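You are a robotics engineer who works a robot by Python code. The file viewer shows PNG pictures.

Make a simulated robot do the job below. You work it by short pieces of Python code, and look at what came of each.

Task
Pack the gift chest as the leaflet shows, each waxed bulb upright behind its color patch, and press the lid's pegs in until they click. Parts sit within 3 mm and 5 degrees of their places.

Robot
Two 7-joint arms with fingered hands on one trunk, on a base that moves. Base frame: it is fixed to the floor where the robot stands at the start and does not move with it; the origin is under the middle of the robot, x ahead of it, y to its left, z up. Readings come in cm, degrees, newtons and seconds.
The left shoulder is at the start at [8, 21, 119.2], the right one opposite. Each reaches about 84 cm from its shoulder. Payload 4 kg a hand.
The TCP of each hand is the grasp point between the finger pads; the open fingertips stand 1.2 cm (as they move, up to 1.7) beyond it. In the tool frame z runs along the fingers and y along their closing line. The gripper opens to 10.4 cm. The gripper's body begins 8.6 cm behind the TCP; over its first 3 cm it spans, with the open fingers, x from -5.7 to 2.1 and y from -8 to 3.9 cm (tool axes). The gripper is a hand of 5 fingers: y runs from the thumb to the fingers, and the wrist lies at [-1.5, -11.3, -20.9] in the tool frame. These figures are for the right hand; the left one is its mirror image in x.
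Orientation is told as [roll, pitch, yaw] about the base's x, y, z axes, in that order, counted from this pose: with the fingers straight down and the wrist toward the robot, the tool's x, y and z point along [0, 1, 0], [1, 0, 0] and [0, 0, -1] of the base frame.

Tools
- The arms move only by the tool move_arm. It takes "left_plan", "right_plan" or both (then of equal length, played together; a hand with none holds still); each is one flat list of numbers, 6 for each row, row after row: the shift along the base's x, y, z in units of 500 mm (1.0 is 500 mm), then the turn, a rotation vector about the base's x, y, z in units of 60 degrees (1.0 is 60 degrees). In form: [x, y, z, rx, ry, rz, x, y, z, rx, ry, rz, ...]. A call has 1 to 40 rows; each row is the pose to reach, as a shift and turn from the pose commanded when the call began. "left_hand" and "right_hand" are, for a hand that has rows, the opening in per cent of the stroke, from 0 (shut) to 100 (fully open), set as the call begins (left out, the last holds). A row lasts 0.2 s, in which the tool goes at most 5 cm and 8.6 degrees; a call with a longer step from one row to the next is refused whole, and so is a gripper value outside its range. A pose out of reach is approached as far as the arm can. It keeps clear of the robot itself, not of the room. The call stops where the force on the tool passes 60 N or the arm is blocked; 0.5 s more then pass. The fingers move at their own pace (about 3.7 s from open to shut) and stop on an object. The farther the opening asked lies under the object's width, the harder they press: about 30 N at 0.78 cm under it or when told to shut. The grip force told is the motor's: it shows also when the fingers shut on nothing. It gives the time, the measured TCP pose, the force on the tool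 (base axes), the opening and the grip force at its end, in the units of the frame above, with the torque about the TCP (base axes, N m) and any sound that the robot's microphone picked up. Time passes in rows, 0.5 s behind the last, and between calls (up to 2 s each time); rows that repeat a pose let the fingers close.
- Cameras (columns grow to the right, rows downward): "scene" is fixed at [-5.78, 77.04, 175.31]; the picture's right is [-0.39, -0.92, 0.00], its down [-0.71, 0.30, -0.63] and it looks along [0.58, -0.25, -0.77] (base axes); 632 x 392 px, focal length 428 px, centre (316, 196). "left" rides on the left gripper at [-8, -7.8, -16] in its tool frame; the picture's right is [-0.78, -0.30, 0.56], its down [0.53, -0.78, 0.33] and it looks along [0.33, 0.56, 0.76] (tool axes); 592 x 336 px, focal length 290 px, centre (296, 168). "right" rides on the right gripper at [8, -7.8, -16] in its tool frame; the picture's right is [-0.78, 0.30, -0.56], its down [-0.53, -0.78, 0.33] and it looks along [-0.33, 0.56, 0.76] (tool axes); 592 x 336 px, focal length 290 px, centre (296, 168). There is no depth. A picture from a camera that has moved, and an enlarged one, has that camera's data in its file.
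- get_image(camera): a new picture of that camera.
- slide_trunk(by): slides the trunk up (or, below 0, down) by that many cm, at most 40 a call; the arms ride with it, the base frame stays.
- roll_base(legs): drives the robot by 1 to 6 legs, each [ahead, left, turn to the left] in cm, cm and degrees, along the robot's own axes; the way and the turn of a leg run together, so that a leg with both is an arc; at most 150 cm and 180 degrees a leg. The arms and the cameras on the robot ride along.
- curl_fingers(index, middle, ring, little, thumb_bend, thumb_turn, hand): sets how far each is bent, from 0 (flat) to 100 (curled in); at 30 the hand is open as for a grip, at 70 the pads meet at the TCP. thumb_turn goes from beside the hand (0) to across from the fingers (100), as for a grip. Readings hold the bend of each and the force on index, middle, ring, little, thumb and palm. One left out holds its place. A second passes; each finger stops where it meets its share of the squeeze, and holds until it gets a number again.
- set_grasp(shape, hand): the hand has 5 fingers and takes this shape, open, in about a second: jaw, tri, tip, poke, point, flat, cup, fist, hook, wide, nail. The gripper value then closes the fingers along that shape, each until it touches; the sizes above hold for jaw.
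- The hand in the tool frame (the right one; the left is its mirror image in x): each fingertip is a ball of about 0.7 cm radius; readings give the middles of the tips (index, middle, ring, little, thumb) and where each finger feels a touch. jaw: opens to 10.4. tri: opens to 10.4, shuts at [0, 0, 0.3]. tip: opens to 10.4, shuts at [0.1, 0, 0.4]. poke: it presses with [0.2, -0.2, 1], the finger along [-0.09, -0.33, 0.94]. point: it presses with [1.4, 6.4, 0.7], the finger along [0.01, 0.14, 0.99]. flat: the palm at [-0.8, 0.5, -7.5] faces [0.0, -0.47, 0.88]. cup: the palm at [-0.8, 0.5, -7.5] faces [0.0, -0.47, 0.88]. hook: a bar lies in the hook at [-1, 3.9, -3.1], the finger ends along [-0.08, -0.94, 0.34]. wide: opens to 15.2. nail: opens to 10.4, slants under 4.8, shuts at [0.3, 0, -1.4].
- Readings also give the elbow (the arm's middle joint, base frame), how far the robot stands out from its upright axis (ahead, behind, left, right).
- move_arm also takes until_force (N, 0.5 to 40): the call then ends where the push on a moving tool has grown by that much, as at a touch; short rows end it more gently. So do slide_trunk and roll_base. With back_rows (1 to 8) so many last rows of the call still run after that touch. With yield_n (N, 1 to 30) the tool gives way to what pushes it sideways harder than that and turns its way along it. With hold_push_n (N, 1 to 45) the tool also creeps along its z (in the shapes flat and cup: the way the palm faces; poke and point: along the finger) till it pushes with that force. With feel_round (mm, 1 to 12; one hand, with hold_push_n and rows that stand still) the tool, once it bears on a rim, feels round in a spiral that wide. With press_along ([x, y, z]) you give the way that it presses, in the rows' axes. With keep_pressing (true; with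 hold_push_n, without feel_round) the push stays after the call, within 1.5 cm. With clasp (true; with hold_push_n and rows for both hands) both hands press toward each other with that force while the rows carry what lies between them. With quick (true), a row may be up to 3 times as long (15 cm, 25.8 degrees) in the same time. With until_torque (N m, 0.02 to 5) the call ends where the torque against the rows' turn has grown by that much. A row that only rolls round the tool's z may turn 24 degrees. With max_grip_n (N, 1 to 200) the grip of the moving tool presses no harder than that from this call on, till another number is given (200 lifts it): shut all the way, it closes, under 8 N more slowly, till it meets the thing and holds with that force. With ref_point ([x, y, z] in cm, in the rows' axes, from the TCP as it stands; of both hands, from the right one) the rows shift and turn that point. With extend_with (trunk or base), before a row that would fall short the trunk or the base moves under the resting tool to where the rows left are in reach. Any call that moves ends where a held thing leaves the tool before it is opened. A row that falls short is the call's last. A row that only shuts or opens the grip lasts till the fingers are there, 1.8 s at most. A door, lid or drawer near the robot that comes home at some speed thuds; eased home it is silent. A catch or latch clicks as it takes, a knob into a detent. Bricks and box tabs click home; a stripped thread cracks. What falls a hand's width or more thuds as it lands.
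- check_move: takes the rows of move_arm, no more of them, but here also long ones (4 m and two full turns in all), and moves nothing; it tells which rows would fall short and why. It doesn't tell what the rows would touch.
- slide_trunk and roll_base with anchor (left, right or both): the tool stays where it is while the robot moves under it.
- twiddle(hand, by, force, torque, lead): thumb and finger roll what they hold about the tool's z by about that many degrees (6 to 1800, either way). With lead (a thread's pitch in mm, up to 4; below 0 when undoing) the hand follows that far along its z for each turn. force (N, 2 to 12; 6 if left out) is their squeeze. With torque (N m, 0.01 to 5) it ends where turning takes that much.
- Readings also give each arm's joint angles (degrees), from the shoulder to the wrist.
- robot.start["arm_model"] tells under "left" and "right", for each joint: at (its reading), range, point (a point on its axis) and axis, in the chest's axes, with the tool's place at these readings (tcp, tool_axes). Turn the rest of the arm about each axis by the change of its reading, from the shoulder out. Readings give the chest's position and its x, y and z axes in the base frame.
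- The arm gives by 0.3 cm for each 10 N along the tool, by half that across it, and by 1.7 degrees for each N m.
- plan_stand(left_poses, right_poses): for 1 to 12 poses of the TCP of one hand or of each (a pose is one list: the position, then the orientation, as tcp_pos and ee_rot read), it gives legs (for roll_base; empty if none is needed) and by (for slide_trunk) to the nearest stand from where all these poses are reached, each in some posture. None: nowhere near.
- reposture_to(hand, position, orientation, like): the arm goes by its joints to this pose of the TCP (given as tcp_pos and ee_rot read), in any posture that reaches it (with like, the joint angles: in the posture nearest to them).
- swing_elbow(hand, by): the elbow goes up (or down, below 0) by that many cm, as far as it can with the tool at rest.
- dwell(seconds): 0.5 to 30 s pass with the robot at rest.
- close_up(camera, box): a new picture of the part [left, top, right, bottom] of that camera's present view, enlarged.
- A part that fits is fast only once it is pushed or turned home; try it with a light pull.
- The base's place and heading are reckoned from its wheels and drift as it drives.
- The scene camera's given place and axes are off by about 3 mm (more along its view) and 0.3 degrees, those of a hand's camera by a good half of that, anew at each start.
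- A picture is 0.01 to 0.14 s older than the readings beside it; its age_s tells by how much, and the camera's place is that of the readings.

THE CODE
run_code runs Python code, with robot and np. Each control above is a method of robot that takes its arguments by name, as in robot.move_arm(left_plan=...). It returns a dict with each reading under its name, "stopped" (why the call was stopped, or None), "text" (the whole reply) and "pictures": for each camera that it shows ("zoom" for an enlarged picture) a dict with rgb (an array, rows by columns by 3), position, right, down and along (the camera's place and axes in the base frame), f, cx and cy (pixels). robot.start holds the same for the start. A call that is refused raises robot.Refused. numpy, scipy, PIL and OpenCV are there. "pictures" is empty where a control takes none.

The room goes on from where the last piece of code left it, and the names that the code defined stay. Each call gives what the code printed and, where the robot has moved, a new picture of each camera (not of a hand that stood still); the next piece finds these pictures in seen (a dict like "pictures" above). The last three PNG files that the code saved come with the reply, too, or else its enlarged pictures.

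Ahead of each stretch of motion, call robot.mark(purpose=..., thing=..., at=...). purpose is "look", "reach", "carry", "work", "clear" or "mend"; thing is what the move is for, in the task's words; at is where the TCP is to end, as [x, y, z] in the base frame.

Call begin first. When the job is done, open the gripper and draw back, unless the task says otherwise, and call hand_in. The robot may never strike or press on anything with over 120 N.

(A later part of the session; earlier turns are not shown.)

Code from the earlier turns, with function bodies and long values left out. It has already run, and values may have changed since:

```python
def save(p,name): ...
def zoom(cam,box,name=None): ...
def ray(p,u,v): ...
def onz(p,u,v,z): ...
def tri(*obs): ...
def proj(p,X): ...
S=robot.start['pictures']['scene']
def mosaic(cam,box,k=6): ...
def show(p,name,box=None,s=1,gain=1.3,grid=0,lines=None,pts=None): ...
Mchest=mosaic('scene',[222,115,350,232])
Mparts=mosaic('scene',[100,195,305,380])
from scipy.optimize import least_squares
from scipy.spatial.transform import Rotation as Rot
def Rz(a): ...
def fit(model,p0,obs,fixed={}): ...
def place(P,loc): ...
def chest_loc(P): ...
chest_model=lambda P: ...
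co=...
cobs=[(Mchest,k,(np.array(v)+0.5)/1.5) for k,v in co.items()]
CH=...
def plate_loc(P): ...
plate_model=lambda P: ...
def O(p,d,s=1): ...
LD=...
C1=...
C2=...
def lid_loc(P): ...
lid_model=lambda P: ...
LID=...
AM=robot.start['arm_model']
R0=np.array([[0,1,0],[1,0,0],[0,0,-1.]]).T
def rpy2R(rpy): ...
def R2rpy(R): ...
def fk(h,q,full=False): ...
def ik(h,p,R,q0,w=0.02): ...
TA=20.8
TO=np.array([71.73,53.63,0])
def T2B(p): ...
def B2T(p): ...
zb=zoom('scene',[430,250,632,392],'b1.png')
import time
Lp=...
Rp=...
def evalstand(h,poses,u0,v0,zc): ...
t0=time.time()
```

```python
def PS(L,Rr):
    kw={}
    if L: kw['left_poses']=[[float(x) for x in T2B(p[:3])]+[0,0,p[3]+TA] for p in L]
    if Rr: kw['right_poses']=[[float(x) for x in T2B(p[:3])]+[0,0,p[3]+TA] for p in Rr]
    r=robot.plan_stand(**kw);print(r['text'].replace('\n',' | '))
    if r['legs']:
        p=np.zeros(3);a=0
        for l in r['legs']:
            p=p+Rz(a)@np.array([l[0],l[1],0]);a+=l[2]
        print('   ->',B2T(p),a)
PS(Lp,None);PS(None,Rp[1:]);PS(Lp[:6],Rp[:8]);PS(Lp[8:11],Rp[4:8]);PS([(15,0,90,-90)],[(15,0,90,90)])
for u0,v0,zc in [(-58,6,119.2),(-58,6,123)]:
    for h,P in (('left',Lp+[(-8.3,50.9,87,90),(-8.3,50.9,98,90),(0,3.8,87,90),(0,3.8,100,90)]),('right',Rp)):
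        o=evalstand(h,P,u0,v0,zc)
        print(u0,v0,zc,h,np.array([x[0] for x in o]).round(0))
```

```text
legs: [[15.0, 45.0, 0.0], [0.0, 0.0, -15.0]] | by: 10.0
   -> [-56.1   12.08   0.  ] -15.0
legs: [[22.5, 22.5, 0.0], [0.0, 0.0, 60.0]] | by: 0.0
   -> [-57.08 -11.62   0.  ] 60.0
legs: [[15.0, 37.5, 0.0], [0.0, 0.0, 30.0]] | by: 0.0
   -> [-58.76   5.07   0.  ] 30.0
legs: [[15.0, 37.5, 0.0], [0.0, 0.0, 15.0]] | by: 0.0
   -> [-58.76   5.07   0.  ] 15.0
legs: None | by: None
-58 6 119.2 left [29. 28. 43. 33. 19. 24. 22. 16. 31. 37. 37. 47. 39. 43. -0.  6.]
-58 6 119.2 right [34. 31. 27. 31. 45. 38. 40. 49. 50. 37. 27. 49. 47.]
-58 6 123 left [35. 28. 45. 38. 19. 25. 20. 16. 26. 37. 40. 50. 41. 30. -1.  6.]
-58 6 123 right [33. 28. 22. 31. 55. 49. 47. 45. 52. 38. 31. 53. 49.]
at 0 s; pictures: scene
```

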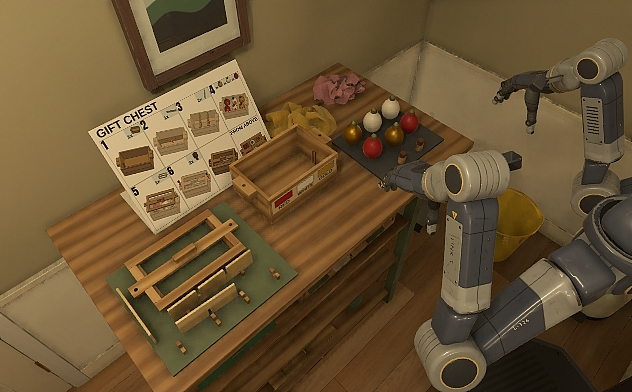

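```python
ST=dict(robot.start)
def upd(r,keys=None,h=None):
    ST.update({k:v for k,v in r.items() if k not in('pictures',)})
    return r
goal=T2B([-58.5,5,0])
robot.mark(purpose='reach',thing='long divider (drive up to the table)',at=[float(x) for x in goal+Rz(TA)@np.array(ST['left_tcp_pos'])])
r=upd(robot.roll_base(legs=[[15,33,20.9]]))
print(r['stopped'],r['robot x, y, heading'])
x,y,a=r['robot x, y, heading']
d=Rz(-a)@(goal-np.array([x,y,0]));print(d)
if r['stopped'] is None and np.linalg.norm(d)<12:
    r=upd(robot.roll_base(legs=[[float(d[0]),float(d[1]),float(TA-a)]]))
print(r['text'])
```

```text
None [8.49, 34.93, 20.9]
[7.26 0.01 0.  ]
t: 4.5
left_tcp_pos: [32.35, 87.12, 110.51]
left_ee_rot: [-0.2, 0.1, 20.9]
left_ft_force: [0.0, -0.1, -0.4]
left_moment: [-0.03, -0.02, 0.01]
left_finger_gap: 10.33
left_finger_force: 0.1
left_shape: jaw
left_bend: [30.0, 30.0, 30.0, 30.0, 30.0, 97.0]
left_finger forces: [0.1, 0.0, 0.1, 0.1, 0.0, 0.1]
left_fingertips: [[-0.56, 5.88, 0.24], [1.11, 5.91, 0.4], [2.79, 5.93, 0.0], [4.26, 5.77, -1.87], [-0.05, -6.02, 0.21]]
left_joint angles: [-92.1, -66.5, 146.4, 117.7, 79.1, -113.4, 9.5]
left_elbow: [5.9, 85.12, 105.63]
right_tcp_pos: [60.45, 57.93, 108.43]
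right_ee_rot: [-0.2, 0.1, 20.9]
right_ft_force: [0.0, 0.8, 0.0]
right_moment: [0.0, 0.01, 0.01]
right_finger_gap: 10.36
right_finger_force: 0.0
right_shape: jaw
right_bend: [30.0, 30.0, 30.0, 30.0, 30.0, 97.0]
right_finger forces: [0.1, 0.0, 0.1, 0.0, 0.1, 0.0]
right_fingertips: [[0.6, 5.85, 0.32], [-1.13, 5.88, 0.41], [-2.81, 5.89, 0.03], [-4.32, 5.79, -1.91], [-0.03, -5.9, 0.16]]
right_joint angles: [-44.4, 59.8, 10.2, 92.8, -33.5, -115.4, 12.1]
right_elbow: [40.53, 43.8, 102.21]
trunk travel left (down, up): [-56.7, 27.3]
robot x, y, heading: [15.2, 37.52, 20.9]
stands out: [56.9, 27.0, 54.6, 29.9]
chest position: [15.58, 38.0, 119.21]
chest axes: [[0.9341, 0.3569, -0.0021], [-0.3569, 0.9341, -0.0018], [0.0013, 0.0024, 1.0]]
at 5 s; pictures: scene, right, left
```

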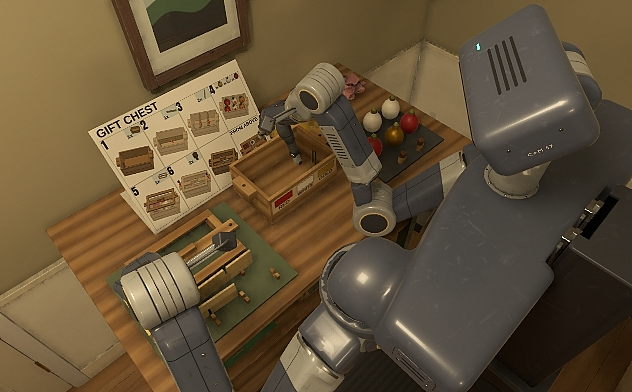

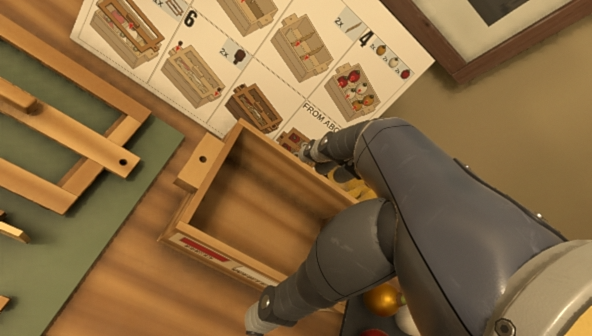

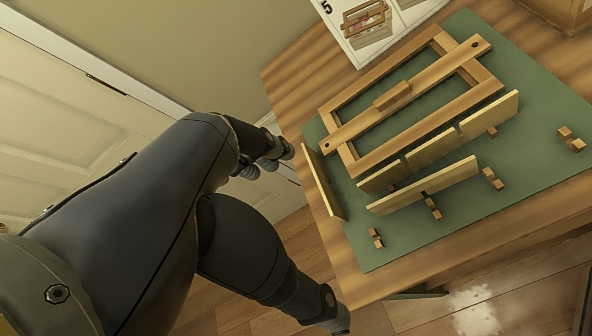

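```python
def tcp(h): return np.array(ST[h+'_tcp_pos'],float),rpy2R(ST[h+'_ee_rot'])
def snap(cam,box=None,k=3):
    if box is None: box=[0,0,592,336]
    P=mosaic(cam,box,k)
    P['tcps']={h:tcp(h) for h in ('left','right')};P['tips']={h:np.array(ST[h+'_fingertips']) for h in ('left','right')}
    return P
L1=snap('left',k=4);R1=snap('right',k=4)
show(L1,'m1.png',box=[1100,0,2368,1150],grid=100);show(R1,'m2.png',box=[0,100,1400,1344],grid=100)
for P,h in ((L1,'left'),(R1,'right')):
    p,R=P['tcps'][h];print(R.T@(P['position']-p),R.T@P['right'],R.T@P['down'],R.T@P['along'])
```

```text
[ -8.02  -7.85 -15.94] [-0.78 -0.3   0.56] [ 0.53 -0.78  0.33] [0.34 0.55 0.76]
[  8.06  -7.78 -16.27] [-0.78  0.3  -0.56] [-0.53 -0.78  0.33] [-0.33  0.56  0.76]
at 5 s; pictures: m1.png, m2.png
```

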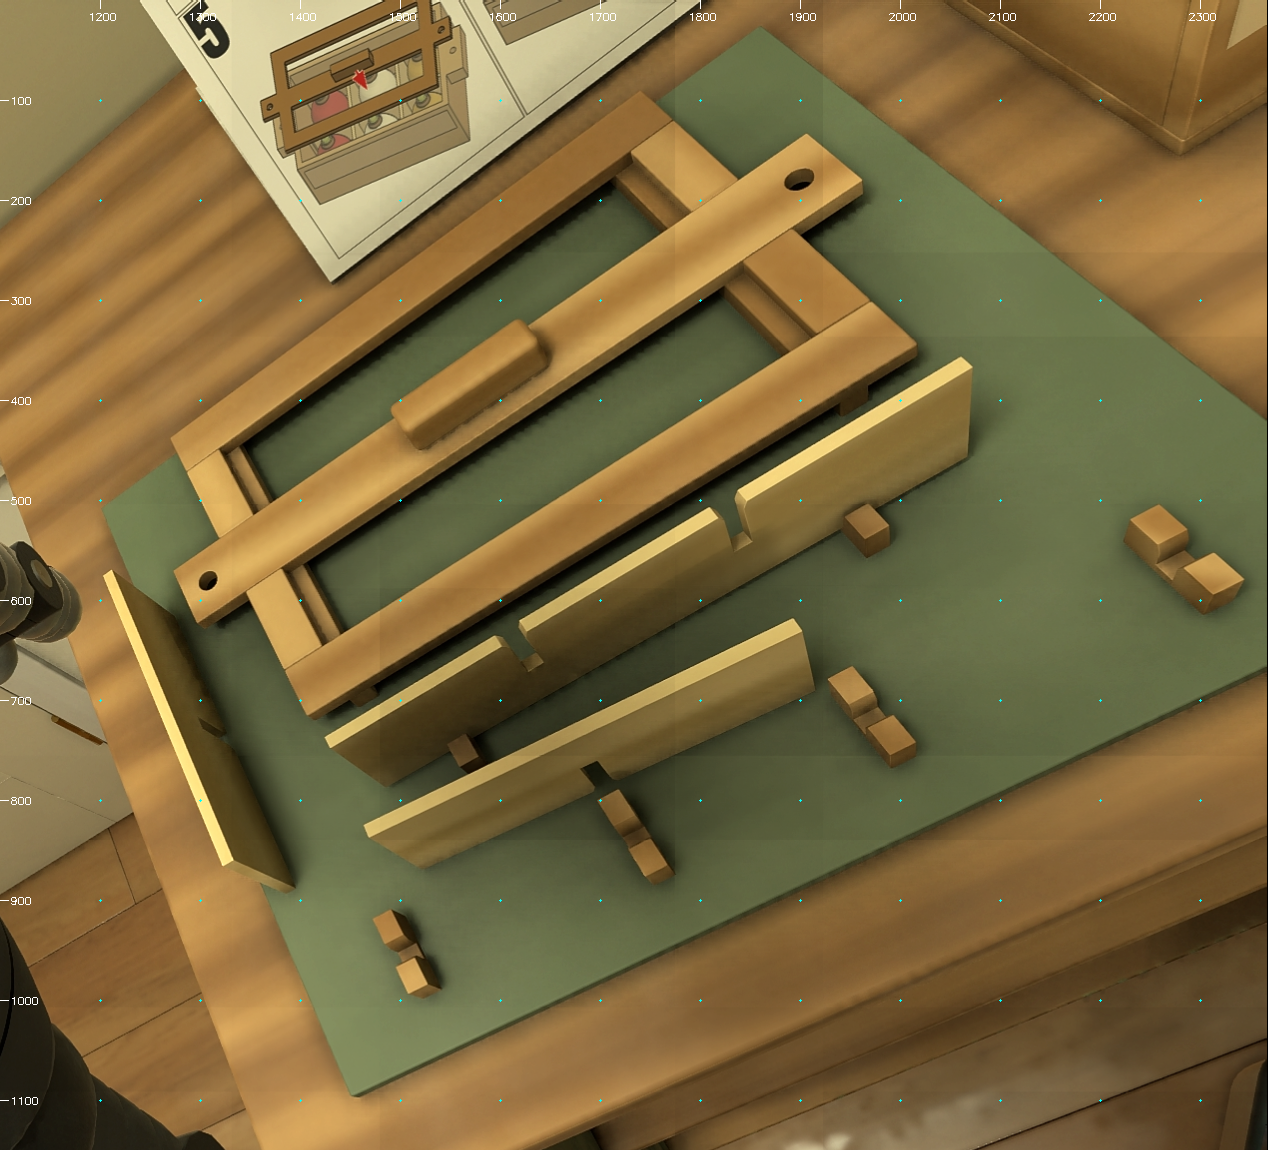

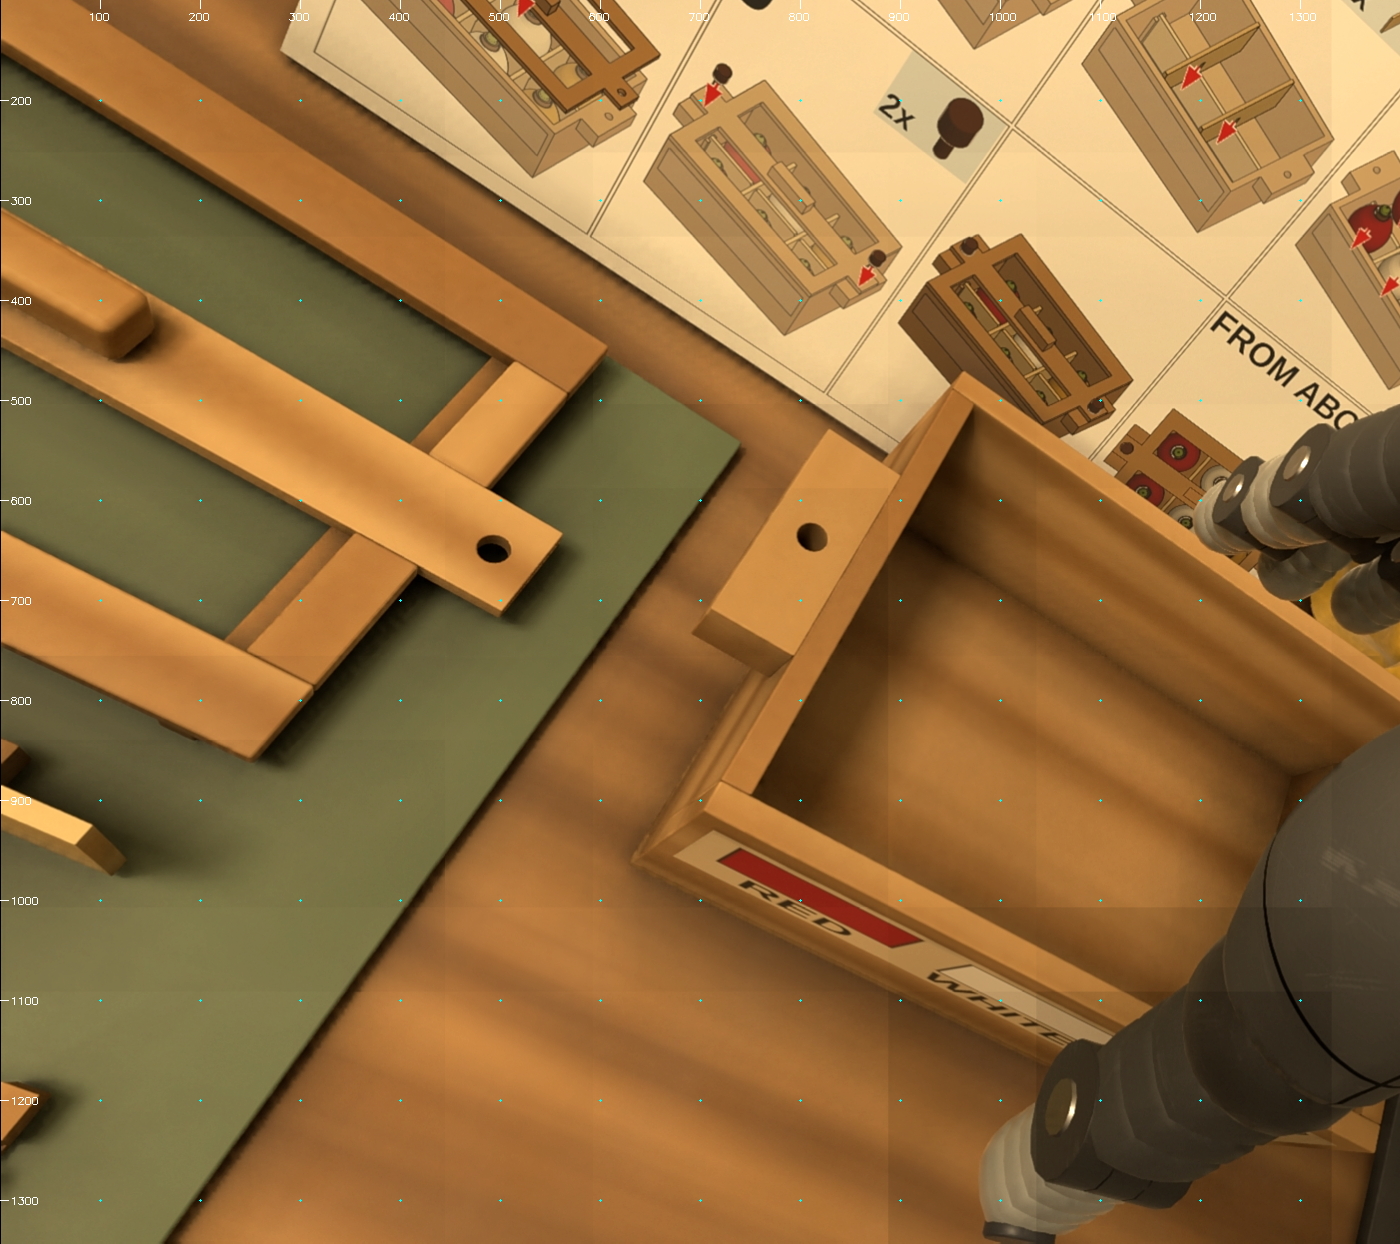

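```python
for h in ('left','right'):
    P=robot.start['pictures'][h];p=np.array(robot.start[h+'_tcp_pos']);R=rpy2R(robot.start[h+'_ee_rot']);print(R.T@(P['position']-p))
# general bundle
PAR={};SIG={};PRI={}
def addp(n,v,s=None):
    PAR[n]=float(v);PRI[n]=float(v);SIG[n]=s
OBJ={}
def addobj(name,locf,shape,pose,zname=None,tilt=False):
    OBJ[name]=dict(locf=locf,shape=shape,zname=zname)
    for k in ('x','y','a'): addp(name+'.'+k,pose[k],20)
    if zname is None: addp(name+'.z',pose['z'],20)
    if tilt:
        addp(name+'.rx',0,10);addp(name+'.ry',0,10)
def objpose(name,V):
    o=OBJ[name];R=Rot.from_euler('xyz',[V.get(name+'.rx',0),V.get(name+'.ry',0),V[name+'.a']],degrees=True).as_matrix()
    return np.array([V[name+'.x'],V[name+'.y'],V[o['zname'] or name+'.z']]),R
def shp(s,V=None):
    V=V or PAR
    return {k[len(s)+1:]:v for k,v in V.items() if k.startswith(s+':')}
def objpts(name,V=None):
    V=V or PAR;o=OBJ[name];p,R=objpose(name,V)
    return {k:p+R@np.array(v,float) for k,v in o['locf'](shp(o['shape'],V)).items()}
for k in 'D L H w fl el ew eh hd g gh gi'.split(): addp('ch:'+k,CH[k],0.5)
for k in 'L H t'.split(): addp('ld:'+k,LD[k],0.5);addp('cd:'+k,C2[k],0.5)
for k in 'D L H t bw bl hd kl kw kh'.split(): addp('lid:'+k,LID[k],0.5)
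addp('ztab',81.8,2);addp('zmat',82.2,2)
addobj('chest',chest_loc,'ch',CH,'ztab');addobj('LD',plate_loc,'ld',LD,'zmat');addobj('C1',plate_loc,'cd',C1,'zmat');addobj('C2',plate_loc,'cd',C2,'zmat');addobj('lid',lid_loc,'lid',LID,'zmat')
addp('gm:L',35,3);addp('gm:t',31,3);addp('gm:H',0,0.001)
addobj('gmat',plate_loc,'gm',dict(x=51.5,y=82.8,a=20.4),'zmat')
for c,sp,sr in (('scene',[2,2,0.4],[0.3,0.3,1]),('left',[.12]*3,[.15]*3),('right',[.12]*3,[.15]*3)):
    for i in range(3): addp(f'{c}.p{i}',0,sp[i]);addp(f'{c}.r{i}',0,sr[i])
def cor(P,V=None):
    V=V or PAR;c=P['cam']
    dp=np.array([V[f'{c}.p{i}'] for i in range(3)]);dr=np.radians([V[f'{c}.r{i}'] for i in range(3)])
    A=np.array([P['right'],P['down'],P['along']]).T
    U,_,Vt=np.linalg.svd(A);A=U@Vt
    if c!='scene': dp=A@dp;dr=A@dr
    n=P.get('name')
    if n and f'{n}.p0' in V:
        dp=dp+np.array([V[f'{n}.p{i}'] for i in range(3)]);dr=dr+np.radians([V[f'{n}.r{i}'] for i in range(3)])
    A=Rot.from_rotvec(dr).as_matrix()@A
    Q=dict(P);Q.update(position=np.array(P['position'])+dp,right=A[:,0],down=A[:,1],along=A[:,2]);return Q
def regpic(P,name):
    P['name']=name
    for i in range(3): addp(f'{name}.p{i}',0,0.06);addp(f'{name}.r{i}',0,0.08)
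OBS=[]
def addobs(P,obj,d,off=(0,0),s=1,sig=1.5):
    OBS.append((P,obj,{k:(np.array(v)+0.5)/s+np.array(off) for k,v in d.items()},sig))
def bundle(free=None,verbose=True):
    ks=[k for k in PAR if free is None or any(k.startswith(f) for f in free)]
    def res(x,det=False):
        V=dict(PAR);V.update(zip(ks,x));pts={};cams={};out=[]
        for P,obj,d,sig in OBS:
            if obj not in pts: pts[obj]=objpts(obj,V)
            if id(P) not in cams: cams[id(P)]=cor(P,V)
            e=(proj(cams[id(P)],np.array([pts[obj][k] for k in d]))-np.array(list(d.values())))
            if det: print(P.get('name',P['cam']),obj,'rms',np.sqrt((e**2).mean()).round(1),{k:ee.round(0).tolist() for k,ee in zip(d,e) if np.abs(ee).max()>2.5*sig})
            out.append(e.ravel()/sig)
        out.append(np.array([(V[k]-PRI[k])/SIG[k] for k in ks]))
        return np.concatenate(out)
    r=least_squares(res,[PAR[k] for k in ks],loss='soft_l1',f_scale=2)
    PAR.update(zip(ks,map(float,r.x)))
    if verbose: res(r.x,True)
def pp(*pre): print({k:round(v,2) for k,v in PAR.items() if any(k.startswith(f) for f in pre)})
addobs(Mchest,'chest',co,s=1.5,sig=1)
addobs(Mparts,'LD',dict(FL=(402,690),NL=(408,698),FR=(895,326),NR=(902,332),bNR=(919,405)),sig=1)
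addobs(Mparts,'C1',dict(FL=(451,767),NL=(457,776),FR=(801,528),NR=(807,536),bNR=(829,607),bNL=(498,835)),sig=1)
addobs(Mparts,'C2',dict(FL=(95,563),NL=(105,556),FR=(296,842),NR=(307,835),bFR=(342,900),bNR=(352,893)) if False else dict(FL=(296,842),NL=(307,835),FR=(95,563),NR=(105,556),bFL=(342,900),bNL=(352,893)),sig=1)
addobs(Mparts,'lid',dict(FL=(144,411),FR=(647,84),NR=(876,317),NL=(358,696),bNL=(364,704),eFL=(166,563),eNL=(205,616),ebNL=(213,626),eFR=(785,141),eNR=(829,184),ebNR=(831,193),hL=(215,569),hR=(782,178),kFL=(430,371),kFR=(557,284),kNR=(577,305),kNL=(449,394),kbNL=(461,416),kbNR=(586,329)),sig=1)
addobs(Mparts,'gmat',dict(FL=(30,501),FR=(742,36),NR=(1191,471),NL=(441,1087)),sig=1.5)
regpic(L1,'L1');regpic(R1,'R1')
o=(1100,0)
addobs(L1,'LD',dict(FL=(325,737),NL=(331,747),FR=(961,357),NR=(972,366),bNR=(967,456),bNL=(388,787)),o)
addobs(L1,'C1',dict(FL=(364,826),NL=(370,837),FR=(794,618),NR=(802,629),bNR=(814,690),bNL=(424,868)),o)
addobs(L1,'C2',dict(FR=(104,575),NR=(112,570),FL=(223,865),NL=(234,860),bNL=(296,887)),o)
addobs(L1,'lid',dict(FL=(171,439),FR=(640,92),NR=(917,345),NL=(305,712),bNL=(315,720),eFL=(174,571),eNL=(195,619),eFR=(806,134),eNR=(862,180),ebNR=(862,194),hL=(207.5,580),hR=(799,179),bNR=(917,358)),o)
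addobs(L1,'gmat',dict(FL=(100,507),FR=(760,26),NL=(353,1095)),o,sig=2)
addobs(L1,'chest',dict(bNL=(1180,155)),o,sig=3)
o=(0,100)
addobs(R1,'lid',dict(FR=(607,347),NR=(252,758),eFR=(562,435),eNR=(500,511),hR=(493.5,448.5)) if False else dict(FR=(607,247),NR=(252,658),eFR=(562,435),eNR=(500,511),hR=(493.5,448.5)),(0,200))
addobs(R1,'LD',dict(FR=(92,824),NR=(76,842),bNR=(111,875),bFR=(126,859)),o)
addobs(R1,'gmat',dict(FR=(740,442)),o,sig=2)
addobs(R1,'chest',dict(FL=(962,371),iFL=(974,404),NL=(704,813),iNL=(752,795),bNL=(631,862),eFL=(829,429),erFL=(899,472),eNL=(710,610),erNL=(793,656),ebNL=(692,633),hL=(812,537),fFR=(1293,774)),o)
bundle();pp('ch','ld','cd','lid','z','LD','C1','C2','gm');pp('scene','left','right','L1','R1')
```

```text
[ -8.    -7.82 -15.99]
[  8.03  -7.68 -16.06]
scene chest rms 0.9 {'bNR': [-0.0, -3.0]}
scene LD rms 0.7 {}
scene C1 rms 1.3 {'bNR': [-0.0, -4.0]}
scene C2 rms 0.7 {}
scene lid rms 0.6 {}
scene gmat rms 0.6 {}
L1 LD rms 0.9 {}
L1 C1 rms 0.8 {}
L1 C2 rms 0.8 {}
L1 lid rms 1.3 {}
L1 gmat rms 1.1 {}
L1 chest rms 1.7 {}
R1 lid rms 0.9 {}
R1 LD rms 1.1 {}
R1 gmat rms 1.3 {}
R1 chest rms 1.5 {'NL': [0.0, -4.0]}
{'ch:D': 16.74, 'ch:L': 24.33, 'ch:H': 10.37, 'ch:w': 0.87, 'ch:fl': 0.74, 'ch:el': 2.59, 'ch:ew': 6.99, 'ch:eh': 2.36, 'ch:hd': 26.95, 'ch:g': 0.55, 'ch:gh': 5.98, 'ch:gi': 0.32, 'ld:L': 22.21, 'cd:L': 14.51, 'ld:H': 5.74, 'cd:H': 5.58, 'ld:t': 0.44, 'cd:t': 0.42, 'lid:D': 16.71, 'lid:L': 24.25, 'lid:H': 1.71, 'lid:t': 0.81, 'lid:bw': 3.11, 'lid:bl': 29.47, 'lid:hd': 26.93, 'lid:kl': 5.98, 'lid:kw': 1.39, 'lid:kh': 1.9, 'ztab': 82.13, 'zmat': 83.1, 'chest.x': 71.45, 'chest.y': 53.78, 'chest.a': 20.96, 'LD.x': 46.08, 'LD.y': 80.86, 'LD.a': 20.62, 'C1.x': 40.83, 'C1.y': 83.27, 'C1.a': 16.94, 'C2.x': 45.15, 'C2.y': 98.14, 'C2.a': 110.79, 'lid.x':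 57.13, 'lid.y': 85.12, 'lid.a': 20.49, 'gm:L': 34.81, 'gm:t': 30.93, 'gm:H': -0.0, 'gmat.x': 51.05, 'gmat.y': 82.84, 'gmat.a': 20.52}
{'scene.p0': -0.22, 'scene.r0': 0.04, 'scene.p1': -0.12, 'scene.r1': 0.01, 'scene.p2': 0.17, 'scene.r2': 0.14, 'left.p0': -0.03, 'left.r0': 0.03, 'left.p1': -0.01, 'left.r1': 0.08, 'left.p2': -0.03, 'left.r2': -0.04, 'right.p0': -0.03, 'right.r0': -0.07, 'right.p1': 0.02, 'right.r1': -0.17, 'right.p2': 0.05, 'right.r2': -0.0, 'L1.p0': -0.0, 'L1.r0': -0.02, 'L1.p1': 0.0, 'L1.r1': -0.01, 'L1.p2': 0.01, 'L1.r2': -0.0, 'R1.p0': 0.0, 'R1.r0': 0.01, 'R1.p1': -0.0, 'R1.r1': 0.05, 'R1.p2': -0.01, 'R1.r2': 0.0}
at 5 s; pictures: none, as the robot has not moved
```

```python
TA=PAR['chest.a'];TO=np.array([PAR['chest.x'],PAR['chest.y'],0])
from scipy.spatial.transform import Slerp
from scipy.ndimage import gaussian_filter1d
def RT(yaw,roll=0,pitch=0): return rpy2R([roll,pitch,yaw+TA])
def path(h,wps,v=3.5,w=7.0,n=None,blend=3.0,start=None):
    p0,Ra=start or tcp(h)
    P=[p0]+[np.array(x[0],float) for x in wps];Rs=[Ra]+[x[1] for x in wps]
    X=np.array([np.concatenate([p-p0,np.degrees(Rot.from_matrix(R@Ra.T).as_rotvec())]) for p,R in zip(P,Rs)])
    pts=[X[0]]
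    for i in range(1,len(X)-1):
        a,b,c=X[i-1],X[i],X[i+1]
        la=np.linalg.norm((b-a)[:3])+1e-6;lc=np.linalg.norm((c-b)[:3])+1e-6
        A=b+(a-b)*min(0.5,blend/la);C=b+(c-b)*min(0.5,blend/lc)
        for t in np.linspace(0,1,12): pts.append((1-t)**2*A+2*t*(1-t)*b+t*t*C)
    pts.append(X[-1]);pts=np.array(pts);d=np.diff(pts,axis=0)
    s=np.concatenate([[0],np.cumsum(np.maximum(np.linalg.norm(d[:,:3],axis=1)/v,np.linalg.norm(d[:,3:],axis=1)/w)+1e-9)])
    if n is None: n=max(1,int(np.ceil(s[-1]+(1.5 if s[-1]>1.5 else 0))))
    wt=np.minimum(np.minimum(np.arange(n)+1,n-np.arange(n))/2.4,1);tt=np.cumsum(wt)/wt.sum()*s[-1]
    return np.array([np.interp(tt,s,pts[:,j]) for j in range(6)]).T
def flat(rows): return [float(x) for x in (np.array(rows)/np.array([50,50,50,60,60,60])).ravel()]
def chk(h,rows):
    r=robot.check_move(**{h+'_plan':flat(rows)});print(r['text']);return r
def rep(h,r=None):
    r=r or ST;p,R=tcp(h)
    print(h,'stopped:',r.get('stopped'),'| T',B2T(p),'rpyT',R2rpy(Rz(-TA)@R),'F_T',Rz(-TA)@np.array(ST[h+'_ft_force']),'M',ST[h+'_moment'],'gap',ST[h+'_finger_gap'],'grip',ST[h+'_finger_force'],ST[h+'_finger forces'])
    print('   tips',ST[h+'_fingertips'],'q',ST[h+'_joint angles'],'elbow',B2T(ST[h+'_elbow']),'t',ST['t'])
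    known=set(robot.start.keys())
    ex={k:v for k,v in r.items() if k not in known}
    if r is not ST and ex: print('   ',ex)
def mv(h,rows,hand=None,hold=0,**kw):
    rows=np.array(rows)
    if hold: rows=np.vstack([rows]+[rows[-1:]]*hold)
    kw[h+'_plan']=flat(rows)
    if hand is not None: kw[h+'_hand']=float(hand)
    r=upd(robot.move_arm(**kw));rep(h,r);return r
def mark(purpose,thing,p): robot.mark(purpose=purpose,thing=thing,at=[round(float(x),2) for x in p])
for n in ('LD','C1','C2','lid'): print(n,B2T(objpose(n,PAR)[0]),PAR[n+'.a']-TA)
rep('left');rep('right')
chk('right',[[40,0,0,0,0,0]]);chk('right',[[0,40,0,0,0,0]])
cp=np.array(ST['chest position']);CA=np.array(ST['chest axes']).T
for d in ([40,0,0],[0,40,0]):
    for nm,dd in (('fixed',np.array(d)),('robot',Rz(20.9)@d)):
        p,R=tcp('right');wr=p+dd+R@np.array([-1.5,-11.3,-20.9]);print(nm,np.linalg.norm(wr-(cp+CA@np.array([7.77,-21.2,0])))-60)
rowsR=path('right',[(T2B([-9,-28,106]),RT(80))]);print(len(rowsR));chk('right',rowsR)
pLD=objpose('LD',PAR)[0]
rowsL=path('left',[(np.array([pLD[0],pLD[1],93]),rpy2R([0,0,PAR['LD.a']]))],n=len(rowsR));chk('left',rowsL)
```

```text
LD [-14.    34.36  83.1 ] -0.3429166786525286
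C1 [-18.05  38.49  83.1 ] -4.0185816862601484
C2 [-8.69 50.82 83.1 ] 89.8263758460834
lid [-2.16 34.38 83.1 ] -0.46947806502637235
left stopped: None | T [-24.59  45.12 110.51] rpyT [-0.2   0.1  -0.06] F_T [-0.04 -0.09 -0.4 ] M [-0.03, -0.02, 0.01] gap 10.33 grip 0.1 [0.1, 0.0, 0.1, 0.1, 0.0, 0.1]
   tips [[-0.56, 5.88, 0.24], [1.11, 5.91, 0.4], [2.79, 5.93, 0.0], [4.26, 5.77, -1.87], [-0.05, -6.02, 0.21]] q [-92.1, -66.5, 146.4, 117.7, 79.1, -113.4, 9.5] elbow [-50.    52.71 105.63] t 4.5
right stopped: None | T [ -8.79   7.81 108.43] rpyT [-0.2   0.1  -0.06] F_T [0.29 0.75 0.  ] M [0.0, 0.01, 0.01] gap 10.36 grip 0.0 [0.1, 0.0, 0.1, 0.0, 0.1, 0.0]
   tips [[0.6, 5.85, 0.32], [-1.13, 5.88, 0.41], [-2.81, 5.89, 0.03], [-4.32, 5.79, -1.91], [-0.03, -5.9, 0.16]] q [-44.4, 59.8, 10.2, 92.8, -33.5, -115.4, 12.1] elbow [-32.44   1.74 102.21] t 4.5
right hand would fall short: row 1 (row 1: joint 4 at its end (1 is at the shoulder); short by 9.8 cm and 0.0 degrees; no clear posture reaches the last pose from here; it does with the base 20.0 cm ahead and 0.0 to the left; with extend_with the robot looks for a place from which the rows are in reach)
right fingertips at the last pose, as now bent (base frame): [[105.6, 60.4, 108.3], [106.3, 58.9, 108.2], [106.9, 57.3, 108.6], [107.2, 55.8, 110.5], [94.9, 55.7, 108.4]]
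right hand would fall short: row 1 (row 1: joint 4 at its end (1 is at the shoulder); short by 15.7 cm and 0.0 degrees; no clear posture reaches the last pose from here; it does with the base 14.1 cm ahead and 14.1 to the left; with extend_with the robot looks for a place from which the rows are in reach)
right fingertips at the last pose, as now bent (base frame): [[65.6, 100.4, 108.3], [66.3, 98.9, 108.2], [66.9, 97.3, 108.6], [67.2, 95.8, 110.5], [54.9, 95.7, 108.4]]
fixed 8.59640913330989
robot 14.176150845767879
fixed 15.043697002783873
robot 9.953370210250966
13
every row is in reach
right fingertips at the last pose, as now bent (base frame): [[71.3, 29.9, 105.8], [72.9, 30.3, 105.7], [74.6, 30.6, 106.1], [76.1, 30.7, 108.0], [74.1, 18.5, 105.9]]
every row is in reach
left fingertips at the last pose, as now bent (base frame): [[51.6, 82.2, 92.8], [51.1, 83.8, 92.7], [50.6, 85.4, 93.1], [49.8, 86.7, 95.0], [40.4, 78.6, 92.9]]
at 5 s; pictures: scene
```

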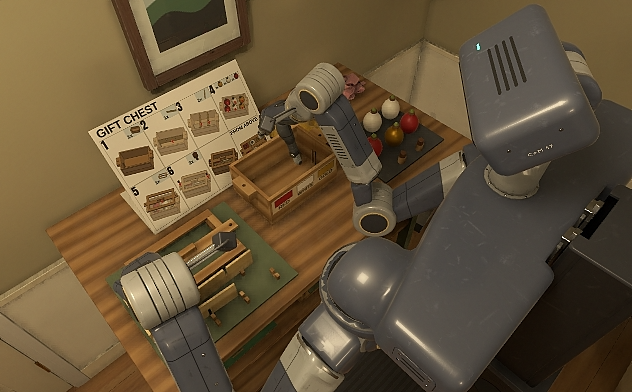

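```python
def longrows(h,L):
    p0,Ra=tcp(h)
    return [np.concatenate([T2B(x[:3])-p0,np.degrees(Rot.from_matrix(RT(*x[3:])@Ra.T).as_rotvec())]) for x in L]
seq=[(-14,34.4,93,0),(-14,34.4,87.6,0),(-14,34.4,99,0),(0,0,99,0),(0,0,87.2,0),(0,0,98,0),(-18,38.5,96,-4),(-18,38.5,87.5,-4),(-18,38.5,99,-4),(0,-3.8,99,-90),(0,-3.8,87.2,-90),(0,-3.8,98,-90),(-8.7,50.8,96,-90),(-8.7,50.8,87.5,-90),(-8.7,50.8,99,-90),(0,3.8,99,-90)]
chk('left',longrows('left',seq));
seq=[(-9,-28,106,80),(-1.5,-35,98,80),(-1.5,-35,90,80),(-1.5,-35,101,80),(3.9,0,101,80),(3.9,0,90,80),(3.9,0,98,80),(-1.5,-44,97,60),(-1.5,-44,90,60),(-1.5,-44,101,60),(3.9,7.7,101,45),(3.9,7.7,90,45),(3.9,7.7,101,45),(-3.9,7.7,101,-45),(-3.9,7.7,90,-45),(3.9,-7.7,90,-45)]
chk('right',longrows('right',seq));
def toC(p,R): 
    cp=np.array(ST['chest position']);CA=np.array(ST['chest axes']).T
    return CA.T@(p-cp),CA.T@R
for q0 in ([60,40,-60,100,30,-70,0],[30,30,-30,100,30,-70,0],[80,55,-70,100,50,-80,0]):
    q,e,m=ik('left',*toC(T2B([-14,34.4,93]),RT(0)),np.array(q0,float),w=0.002);print(q,e,m,fk('left',q,True)[2][3])
```

```text
left hand would fall short: row 4, 5, 6, 7, 10, 11, 12, 13, 14, 15, 16 (row 4: joint 1, 2 at its end (1 is at the shoulder); short by 35.0 cm and 0.0 degrees; another posture of the arm reaches the last pose; with extend_with the robot looks for a place from which the rows are in reach)
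left fingertips at the last pose, as now bent (base frame): [[71.5, 51.5, 98.8], [73.1, 52.1, 98.7], [74.7, 52.6, 99.1], [76.0, 53.4, 101.0], [67.8, 62.7, 98.9]]
every row is in reach
right fingertips at the last pose, as now bent (base frame): [[83.3, 46.0, 89.8], [82.7, 44.5, 89.7], [82.0, 42.9, 90.1], [81.2, 41.6, 92.0], [72.4, 50.3, 89.9]]
[ 79.73  45.63 -74.85 118.74  39.43 -85.29  19.46] 1.5000122136964473e-05 27.267550620347834 [  9.66  41.9  -21.25]
[ 53.18  23.19 -36.37 118.74  22.47 -99.13  -3.24] 0.00020836813314549903 15.874624412008245 [ 13.05  29.82 -28.12]
[ 81.17  50.15 -78.56 118.74  41.8  -82.27  23.01] 8.862623297651643e-06 25.8259571722443 [  9.35  43.62 -19.42]
at 5 s; pictures: scene
```

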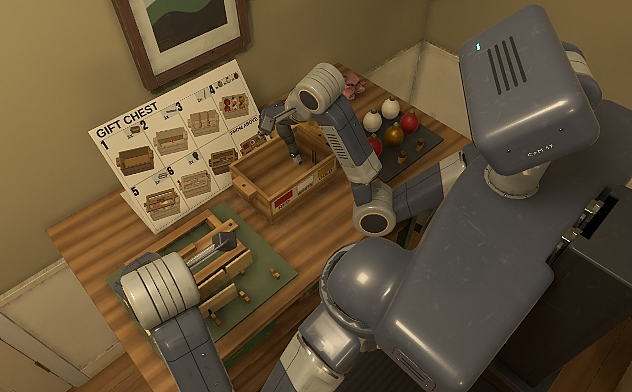

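```python
tgt=T2B([-14.5,35,102])
q1,e,m=ik('left',*toC(tgt,RT(0)),np.array([70,45,-65,115,38,-92,12.]),w=0.001);print(q1,e,m)
q0=np.array(ST['left_joint angles'])
low=[]
for t in np.linspace(0,1,11):
    p,R,J=fk('left',q0+(q1-q0)*t,True);print(B2T(cp+CA@p),B2T(cp+CA@J[3]),B2T(cp+CA@J[5]));low.append((cp+CA@p)[2])
if min(low)>95 or True:
    mark('reach','long divider',tgt)
    try:
        r=upd(robot.reposture_to(hand='left',position=[float(x) for x in tgt],orientation=[0,0,PAR['LD.a']],like=[float(x) for x in q1]));rep('left',r)
        r=upd(robot.set_grasp(shape='tri',hand='left'));rep('left',r)
    except robot.Refused as ex: print('refused',ex)
```

```text
[ 71.48  59.65 -58.3  119.8   54.17 -97.55  25.27] 0.0002377783273896085 17.44645754153595
[-24.86  44.94 110.64] [-50.13  52.9  105.73] [-36.18  46.47 131.57]
[-30.12  44.47  99.62] [-57.38  48.46 100.59] [-36.35  49.73 122.03]
[-33.88  38.88  91.8 ] [-61.56  41.75  96.32] [-37.65  49.62 112.76]
[-33.83  30.79  88.4 ] [-62.02  34.51  92.98] [-37.67  46.46 105.95]
[-30.05  23.45  89.43] [-59.    28.52  90.62] [-35.34  42.28 103.07]
[-24.45  18.98  93.78] [-53.47  25.25  89.36] [-31.47  39.13 104.42]
[-19.2   17.7   99.48] [-47.    25.55  89.31] [-27.9   37.72 109.08]
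[-15.47  18.82 104.35] [-41.42  29.46  90.62] [-25.94  37.31 115.17]
[-13.29  21.78 106.67] [-38.42  36.11  93.39] [-25.53  36.83 120.54]
[-12.62  26.96 105.71] [-39.1   43.84  97.62] [-25.68  36.17 123.41]
[-14.5  35.  102. ] [-43.59  50.6  103.15] [-25.85  36.5  122.92]
refused it found no way there; nothing moved
at 5 s; pictures: scene
```

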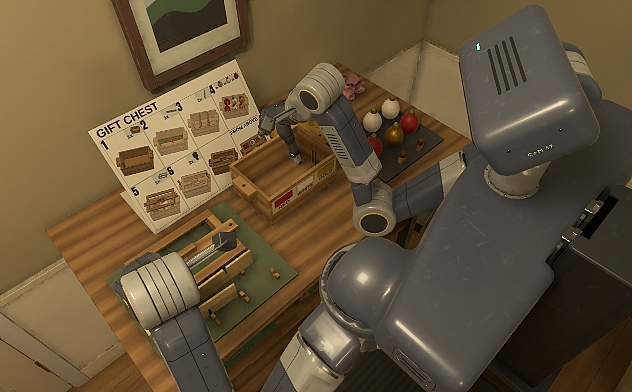

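```python
def ikfix(h,p,R,q0,j,val):
    rg=np.array(AM[h]['range'])
    def res(q):
        pp_,RR=fk(h,q)
        return np.concatenate([pp_-p,20*Rot.from_matrix(RR@R.T).as_rotvec(),[0.1*(q[j]-val)]])
    r=least_squares(res,np.clip(q0,rg[:,0]+.1,rg[:,1]-.1),bounds=(rg[:,0],rg[:,1]),max_nfev=60)
    return r.x,np.linalg.norm(r.fun[:6])
for T in ([-14.5,35,102],[-14.5,35,96],[-19,39,104],[-22,42,100]):
    print(T);tg=T2B(T);q=q1.copy()
    for a in (60,40,20,0,-20,-40,-60,-80):
        q,e=ikfix('left',*toC(tg,RT(0)),q,0,a)
        Ps=np.array([cp+CA@fk('left',q0+(q-q0)*t)[0] for t in np.linspace(0,1,15)])
        dv=Ps-Ps[0];u_=dv[-1]/np.linalg.norm(dv[-1]);dev=np.linalg.norm(dv-np.outer(dv@u_,u_),axis=1).max()
        print('  ',q.round(0),round(e,2),'elbow',fk('left',q,True)[2][3].round(0),'minz',Ps[:,2].min().round(1),'dev',dev.round(1))
```

```text
[-14.5, 35, 102]
   [  60.   48.  -43.  120.   43. -109.   15.] 0.0 elbow [ 17.  40. -21.] minz 86.9 dev 26.0
   [  45.   40.  -25.  120.   31. -115.    4.] 0.42 elbow [ 20.  34. -24.] minz 85.5 dev 27.2
   [  29.   34.   -6.  122.   19. -115.   -8.] 1.75 elbow [ 21.  28. -26.] minz 84.3 dev 27.2
   [   2.   34.   24.  123.    2. -115.  -24.] 2.48 elbow [ 23.  20. -26.] minz 83.9 dev 25.6
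   [ -25.   61.   60.  120.  -34. -115.  -58.] 0.13 elbow [ 30.   8. -15.] minz 82.6 dev 25.3
   [-38. 106.  90. 120. -67. -78. -88.] 0.08 elbow [29.  2.  8.] minz 80.3 dev 24.4
   [-40. 107.  90. 121. -68. -75. -87.] 0.77 elbow [28.  1.  9.] minz 80.6 dev 24.0
   [-43. 108.  90. 122. -68. -72. -86.] 1.47 elbow [27. -0.  9.] minz 80.9 dev 23.5
[-14.5, 35, 96]
   [  60.   32.  -43.  120.   31. -103.    4.] 0.0 elbow [ 14.  34. -26.] minz 84.0 dev 25.3
   [  40.   26.  -19.  120.   21. -108.   -7.] 0.0 elbow [ 16.  29. -28.] minz 83.0 dev 25.7
   [  20.   25.    4.  120.   13. -110.  -15.] 0.0 elbow [ 18.  24. -28.] minz 82.7 dev 24.7
   [   0.   27.   27.  120.    5. -112.  -25.] 0.0 elbow [ 20.  20. -27.] minz 82.8 dev 23.2
   [ -20.   36.   52.  120.   -9. -111.  -40.] 0.0 elbow [ 23.  14. -25.] minz 83.1 dev 21.4
   [-37.  80.  90. 120. -45. -89. -81.] 0.1 elbow [30.  1. -5.] minz 81.1 dev 19.9
   [-40.  79.  90. 121. -44. -87. -80.] 0.77 elbow [29.  0. -6.] minz 81.5 dev 19.4
   [-43.  78.  90. 122. -44. -85. -78.] 1.47 elbow [28. -1. -6.] minz 81.9 dev 18.7
[-19, 39, 104]
   [  67.   48.  -34.  123.   51. -115.    8.] 0.23 elbow [ 15.  41. -21.] minz 88.1 dev 24.3
   [  64.   46.  -31.  123.   48. -115.    6.] 0.97 elbow [ 16.  39. -22.] minz 87.7 dev 24.9
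   [  54.   37.  -19.  125.   37. -115.   -4.] 2.79 elbow [ 17.  34. -25.] minz 86.5 dev 25.6
   [  11.   29.   26.  131.   11. -115.  -28.] 5.03 elbow [ 21.  22. -27.] minz 85.6 dev 23.1
   [ -21.   79.   69.  123.  -52. -115.  -83.] 0.02 elbow [35.  9. -6.] minz 82.5 dev 24.0
   [ -30.  120.   90.  124.  -78.  -76. -100.] 0.44 elbow [29.  6. 15.] minz 80.5 dev 22.8
   [-34. 123.  90. 125. -79. -71. -99.] 1.22 elbow [28.  5. 16.] minz 80.8 dev 22.4
   [-38. 124.  89. 126. -80. -67. -97.] 2.02 elbow [26.  4. 17.] minz 81.3 dev 22.0
[-22, 42, 100]
   [  69.   33.  -26.  125.   43. -115.  -10.] 0.6 elbow [ 12.  35. -26.] minz 86.5 dev 20.6
   [  55.   26.   -9.  127.   34. -115.  -19.] 2.08 elbow [ 14.  30. -28.] minz 85.6 dev 21.2
   [  31.   22.   16.  129.   24. -115.  -29.] 3.21 elbow [ 16.  25. -28.] minz 85.4 dev 19.6
   [  10.   24.   38.  131.   14. -115.  -38.] 3.85 elbow [ 19.  21. -28.] minz 85.8 dev 17.6
   [ -17.   99.   90.  125.  -62.  -96. -107.] 0.13 elbow [36. 10.  5.] minz 81.3 dev 15.2
   [ -20.  100.   90.  126.  -63.  -93. -107.] 0.84 elbow [35.  9.  5.] minz 81.6 dev 15.0
   [ -23.  102.   90.  127.  -64.  -89. -106.] 1.58 elbow [34.  7.  6.] minz 81.9 dev 14.9
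   [ -26.  103.   90.  128.  -65.  -85. -105.] 2.35 elbow [33.  6.  7.] minz 82.2 dev 14.6
at 5 s; pictures: none, as the robot has not moved
```

```python
tail=[(-14,34.4,93,0),(-14,34.4,87.6,0),(-14,34.4,99,0),(0,0,99,0)]
t0=time.time()
for wp in [(-22,38,97,0,0,0),(-26,36,95,0,0,0),(-30,36,95,0,0,0),(-20,38,97,0,0,-20),(-24,36,97,0,0,-25),(-18,35,96,0,0,-35),(-26,28,95,0,0,-15),(-22,36,96,25,0,-15),(-22,36,96,0,20,-15),(-16,34,95,20,15,-30)]:
    r=robot.check_move(left_plan=flat(longrows('left',[wp]+tail)));print(wp,r['text'][:150].split('\n')[0],round(time.time()-t0,1))
print({k:v for k,v in r.items() if k!='pictures'})
```

```text
(-22, 38, 97, 0, 0, 0) left hand would fall short: row 5 (row 5: joint 1, 2 at its end (1 is at the shoulder); short by 35.0 cm and 0.0 degrees; the last pose is in reach wi 0.2
(-26, 36, 95, 0, 0, 0) left hand would fall short: row 5 (row 5: joint 1, 2 at its end (1 is at the shoulder); short by 35.0 cm and 0.0 degrees; the last pose is in reach wi 0.6
(-30, 36, 95, 0, 0, 0) left hand would fall short: row 5 (row 5: joint 1, 2 at its end (1 is at the shoulder); short by 35.0 cm and 0.0 degrees; the last pose is in reach wi 1.1
(-20, 38, 97, 0, 0, -20) left hand would fall short: row 5 (row 5: joint 1, 2 at its end (1 is at the shoulder); short by 35.0 cm and 0.0 degrees; the last pose is in reach wi 1.4
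(-24, 36, 97, 0, 0, -25) left hand would fall short: row 5 (row 5: the arm would meet the other arm; short by 14.0 cm and 0.0 degrees; the last pose is in reach with the trunk 1.8
(-18, 35, 96, 0, 0, -35) left hand would fall short: row 5 (row 5: the arm would meet the other arm; short by 13.6 cm and 0.0 degrees; the last pose is in reach with the trunk 2.3
(-26, 28, 95, 0, 0, -15) left hand would fall short: row 1, 2, 5 (row 1: the arm would meet the robot's body; short by 9.7 cm and 6.0 degrees; the last pose is in reach with t 2.8
(-22, 36, 96, 25, 0, -15) left hand would fall short: row 1, 5 (row 1: the arm would meet the robot's body; short by 3.3 cm and 5.0 degrees; the last pose is in reach with the  3.2
(-22, 36, 96, 0, 20, -15) left hand would fall short: row 1, 5 (row 1: the arm would meet the robot's body; short by 4.4 cm and 6.0 degrees; the last pose is in reach with the  3.7
(-16, 34, 95, 20, 15, -30) left hand would fall short: row 5 (row 5: joint 1, 2 at its end (1 is at the shoulder); short by 35.0 cm and 0.0 degrees; the last pose is in reach wi 4.0
{'stopped': None, 'text': 'left hand would fall short: row 5 (row 5: joint 1, 2 at its end (1 is at the shoulder); short by 35.0 cm and 0.0 degrees; the last pose is in reach with the trunk moved by 15.0 cm; with extend_with the robot looks for a place from which the rows are in reach)\nleft fingertips at the last pose, as now bent (base frame): [[76.9, 55.1, 98.8], [76.4, 56.8, 98.7], [75.9, 58.4, 99.1], [75.1, 59.7, 101.0], [65.8, 51.5, 98.9]]', 'left hand would fall short': 'row 5 (row 5: joint 1, 2 at its end (1 is at the shoulder); short by 35.0 cm and 0.0 degrees; the last pose is in reach with the trunk moved by 15.0 cm; with extend_with the robot looks for a place from which the rows are in reach)',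 'left fingertips at the last pose, as now bent (base frame)': [[76.9, 55.1, 98.8], [76.4, 56.8, 98.7], [75.9, 58.4, 99.1], [75.1, 59.7, 101.0], [65.8, 51.5, 98.9]]}
at 5 s; pictures: scene
```

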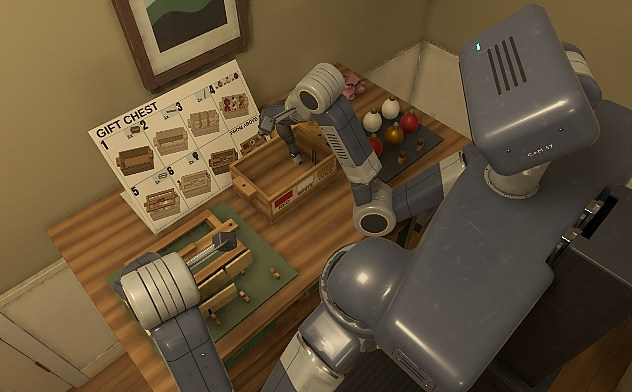

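```python
seq=[(-14,34.4,87.6,0),(-14,34.4,99,0),(0,0,99,0),(0,0,87.2,0),(0,0,98,0),(-18,38.5,96,-4),(-18,38.5,87.5,-4),(-18,38.5,99,-4),(0,-3.8,99,-90),(0,-3.8,87.2,-90),(0,-3.8,98,-90),(-8.7,50.8,96,-90),(-8.7,50.8,87.5,-90)]
for wp in [(-24,36,97,-25),(-22,37,98,-32),(-20,36,97,-32),(-22,36,97,-30),(-18,35,96,-35)]:
    rowsL=path('left',[(T2B(wp[:3]),RT(0,0,wp[3])),(np.array([pLD[0],pLD[1],93]),rpy2R([0,0,PAR['LD.a']]))],blend=1.5,v=2.5,w=4.5)
    rowsR=path('right',[(T2B([-9,-28,106]),RT(80))],n=len(rowsL))
    a=np.vstack([rowsL,longrows('left',seq)]);b=np.vstack([rowsR]+[rowsR[-1:]]*len(seq))
    r=robot.check_move(left_plan=flat(a),right_plan=flat(b));print(wp,len(rowsL),r['text'].split('\n')[0])
```

```text
(-24, 36, 97, -25) 14 every row is in reach
(-22, 37, 98, -32) 16 every row is in reach
(-20, 36, 97, -32) 16 every row is in reach
(-22, 36, 97, -30) 15 every row is in reach
(-18, 35, 96, -35) 17 every row is in reach
at 5 s; pictures: scene
```

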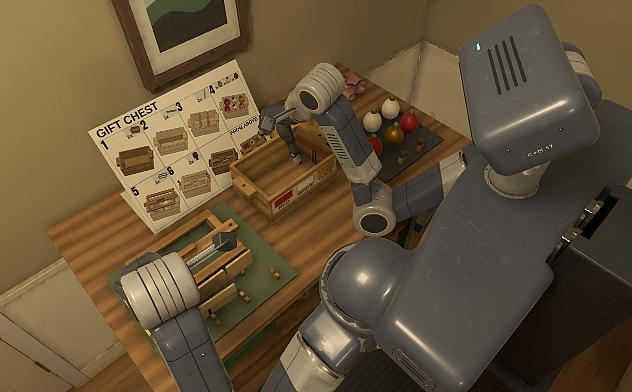

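```python
pre=np.array([pLD[0],pLD[1],93])
mark('reach','long divider',pre)
r=upd(robot.set_grasp(shape='tri',hand='left'));rep('left',r)
rowsL=path('left',[(T2B([-22,36,97]),RT(0,0,-30)),(pre,rpy2R([0,0,PAR['LD.a']]))],blend=1.5,v=2.5,w=4.5)
rowsR=path('right',[(T2B([-9,-28,106]),RT(80))],n=len(rowsL))
r=upd(robot.move_arm(left_plan=flat(rowsL),right_plan=flat(rowsR),left_hand=22));rep('left',r);rep('right',r)
print(ST['chest position'])
```

```text
left stopped: None | T [-24.6   45.12 110.5 ] rpyT [-0.3   0.2  -0.06] F_T [-0.42 -0.27 -0.1 ] M [-0.05, 0.03, 0.01] gap 10.2 grip 0.0 [0.1, 0.0, 0.0, 0.1, 0.0, 0.0]
   tips [[-0.88, 5.83, 0.34], [0.94, 5.89, 0.38], [2.51, -0.69, -5.33], [3.71, -0.81, -5.73], [-0.05, -6.02, 0.21]] q [-92.2, -66.5, 146.4, 117.7, 79.0, -113.4, 9.5] elbow [-49.95  52.78 105.71] t 5.4
left stopped: None | T [-14.06  34.28  93.06] rpyT [ 0.1  -0.1  -0.36] F_T [ 0.03 -0.76  0.2 ] M [0.0, 0.0, 0.02] gap 2.27 grip 0.1 [0.0, 0.1, 0.0, 0.0, 0.0, 0.1]
   tips [[-0.83, 1.99, 0.45], [0.94, 1.74, 0.37], [2.49, -0.73, -5.5], [3.68, -0.8, -6.05], [0.03, -1.92, 0.29]] q [-27.8, 32.5, 60.1, 119.6, -7.2, -104.6, -40.2] elbow [-37.59  17.27  93.16] t 9.9
    {"left joints allow a turn about the tool's z of": [20.0, -220.0], "right joints allow a turn about the tool's z of": [20.0, -10.0]}
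right stopped: None | T [ -9.11 -28.18 106.03] rpyT [ 0.3  -0.2  79.84] F_T [ 1.06 -0.3  -0.1 ] M [0.03, 0.07, -0.03] gap 10.36 grip 0.0 [0.0, 0.1, 0.0, 0.0, 0.0, 0.0]
   tips [[0.6, 5.85, 0.32], [-1.13, 5.88, 0.41], [-2.81, 5.89, 0.03], [-4.32, 5.79, -1.91], [-0.03, -5.9, 0.16]] q [-3.6, 109.4, 101.8, 68.7, -88.3, -115.5, -137.5] elbow [-22.38 -12.51 129.85] t 9.9
    {"left joints allow a turn about the tool's z of": [20.0, -220.0], "right joints allow a turn about the tool's z of": [20.0, -10.0]}
[15.84, 37.86, 119.26]
at 10 s; pictures: scene, right, left
```

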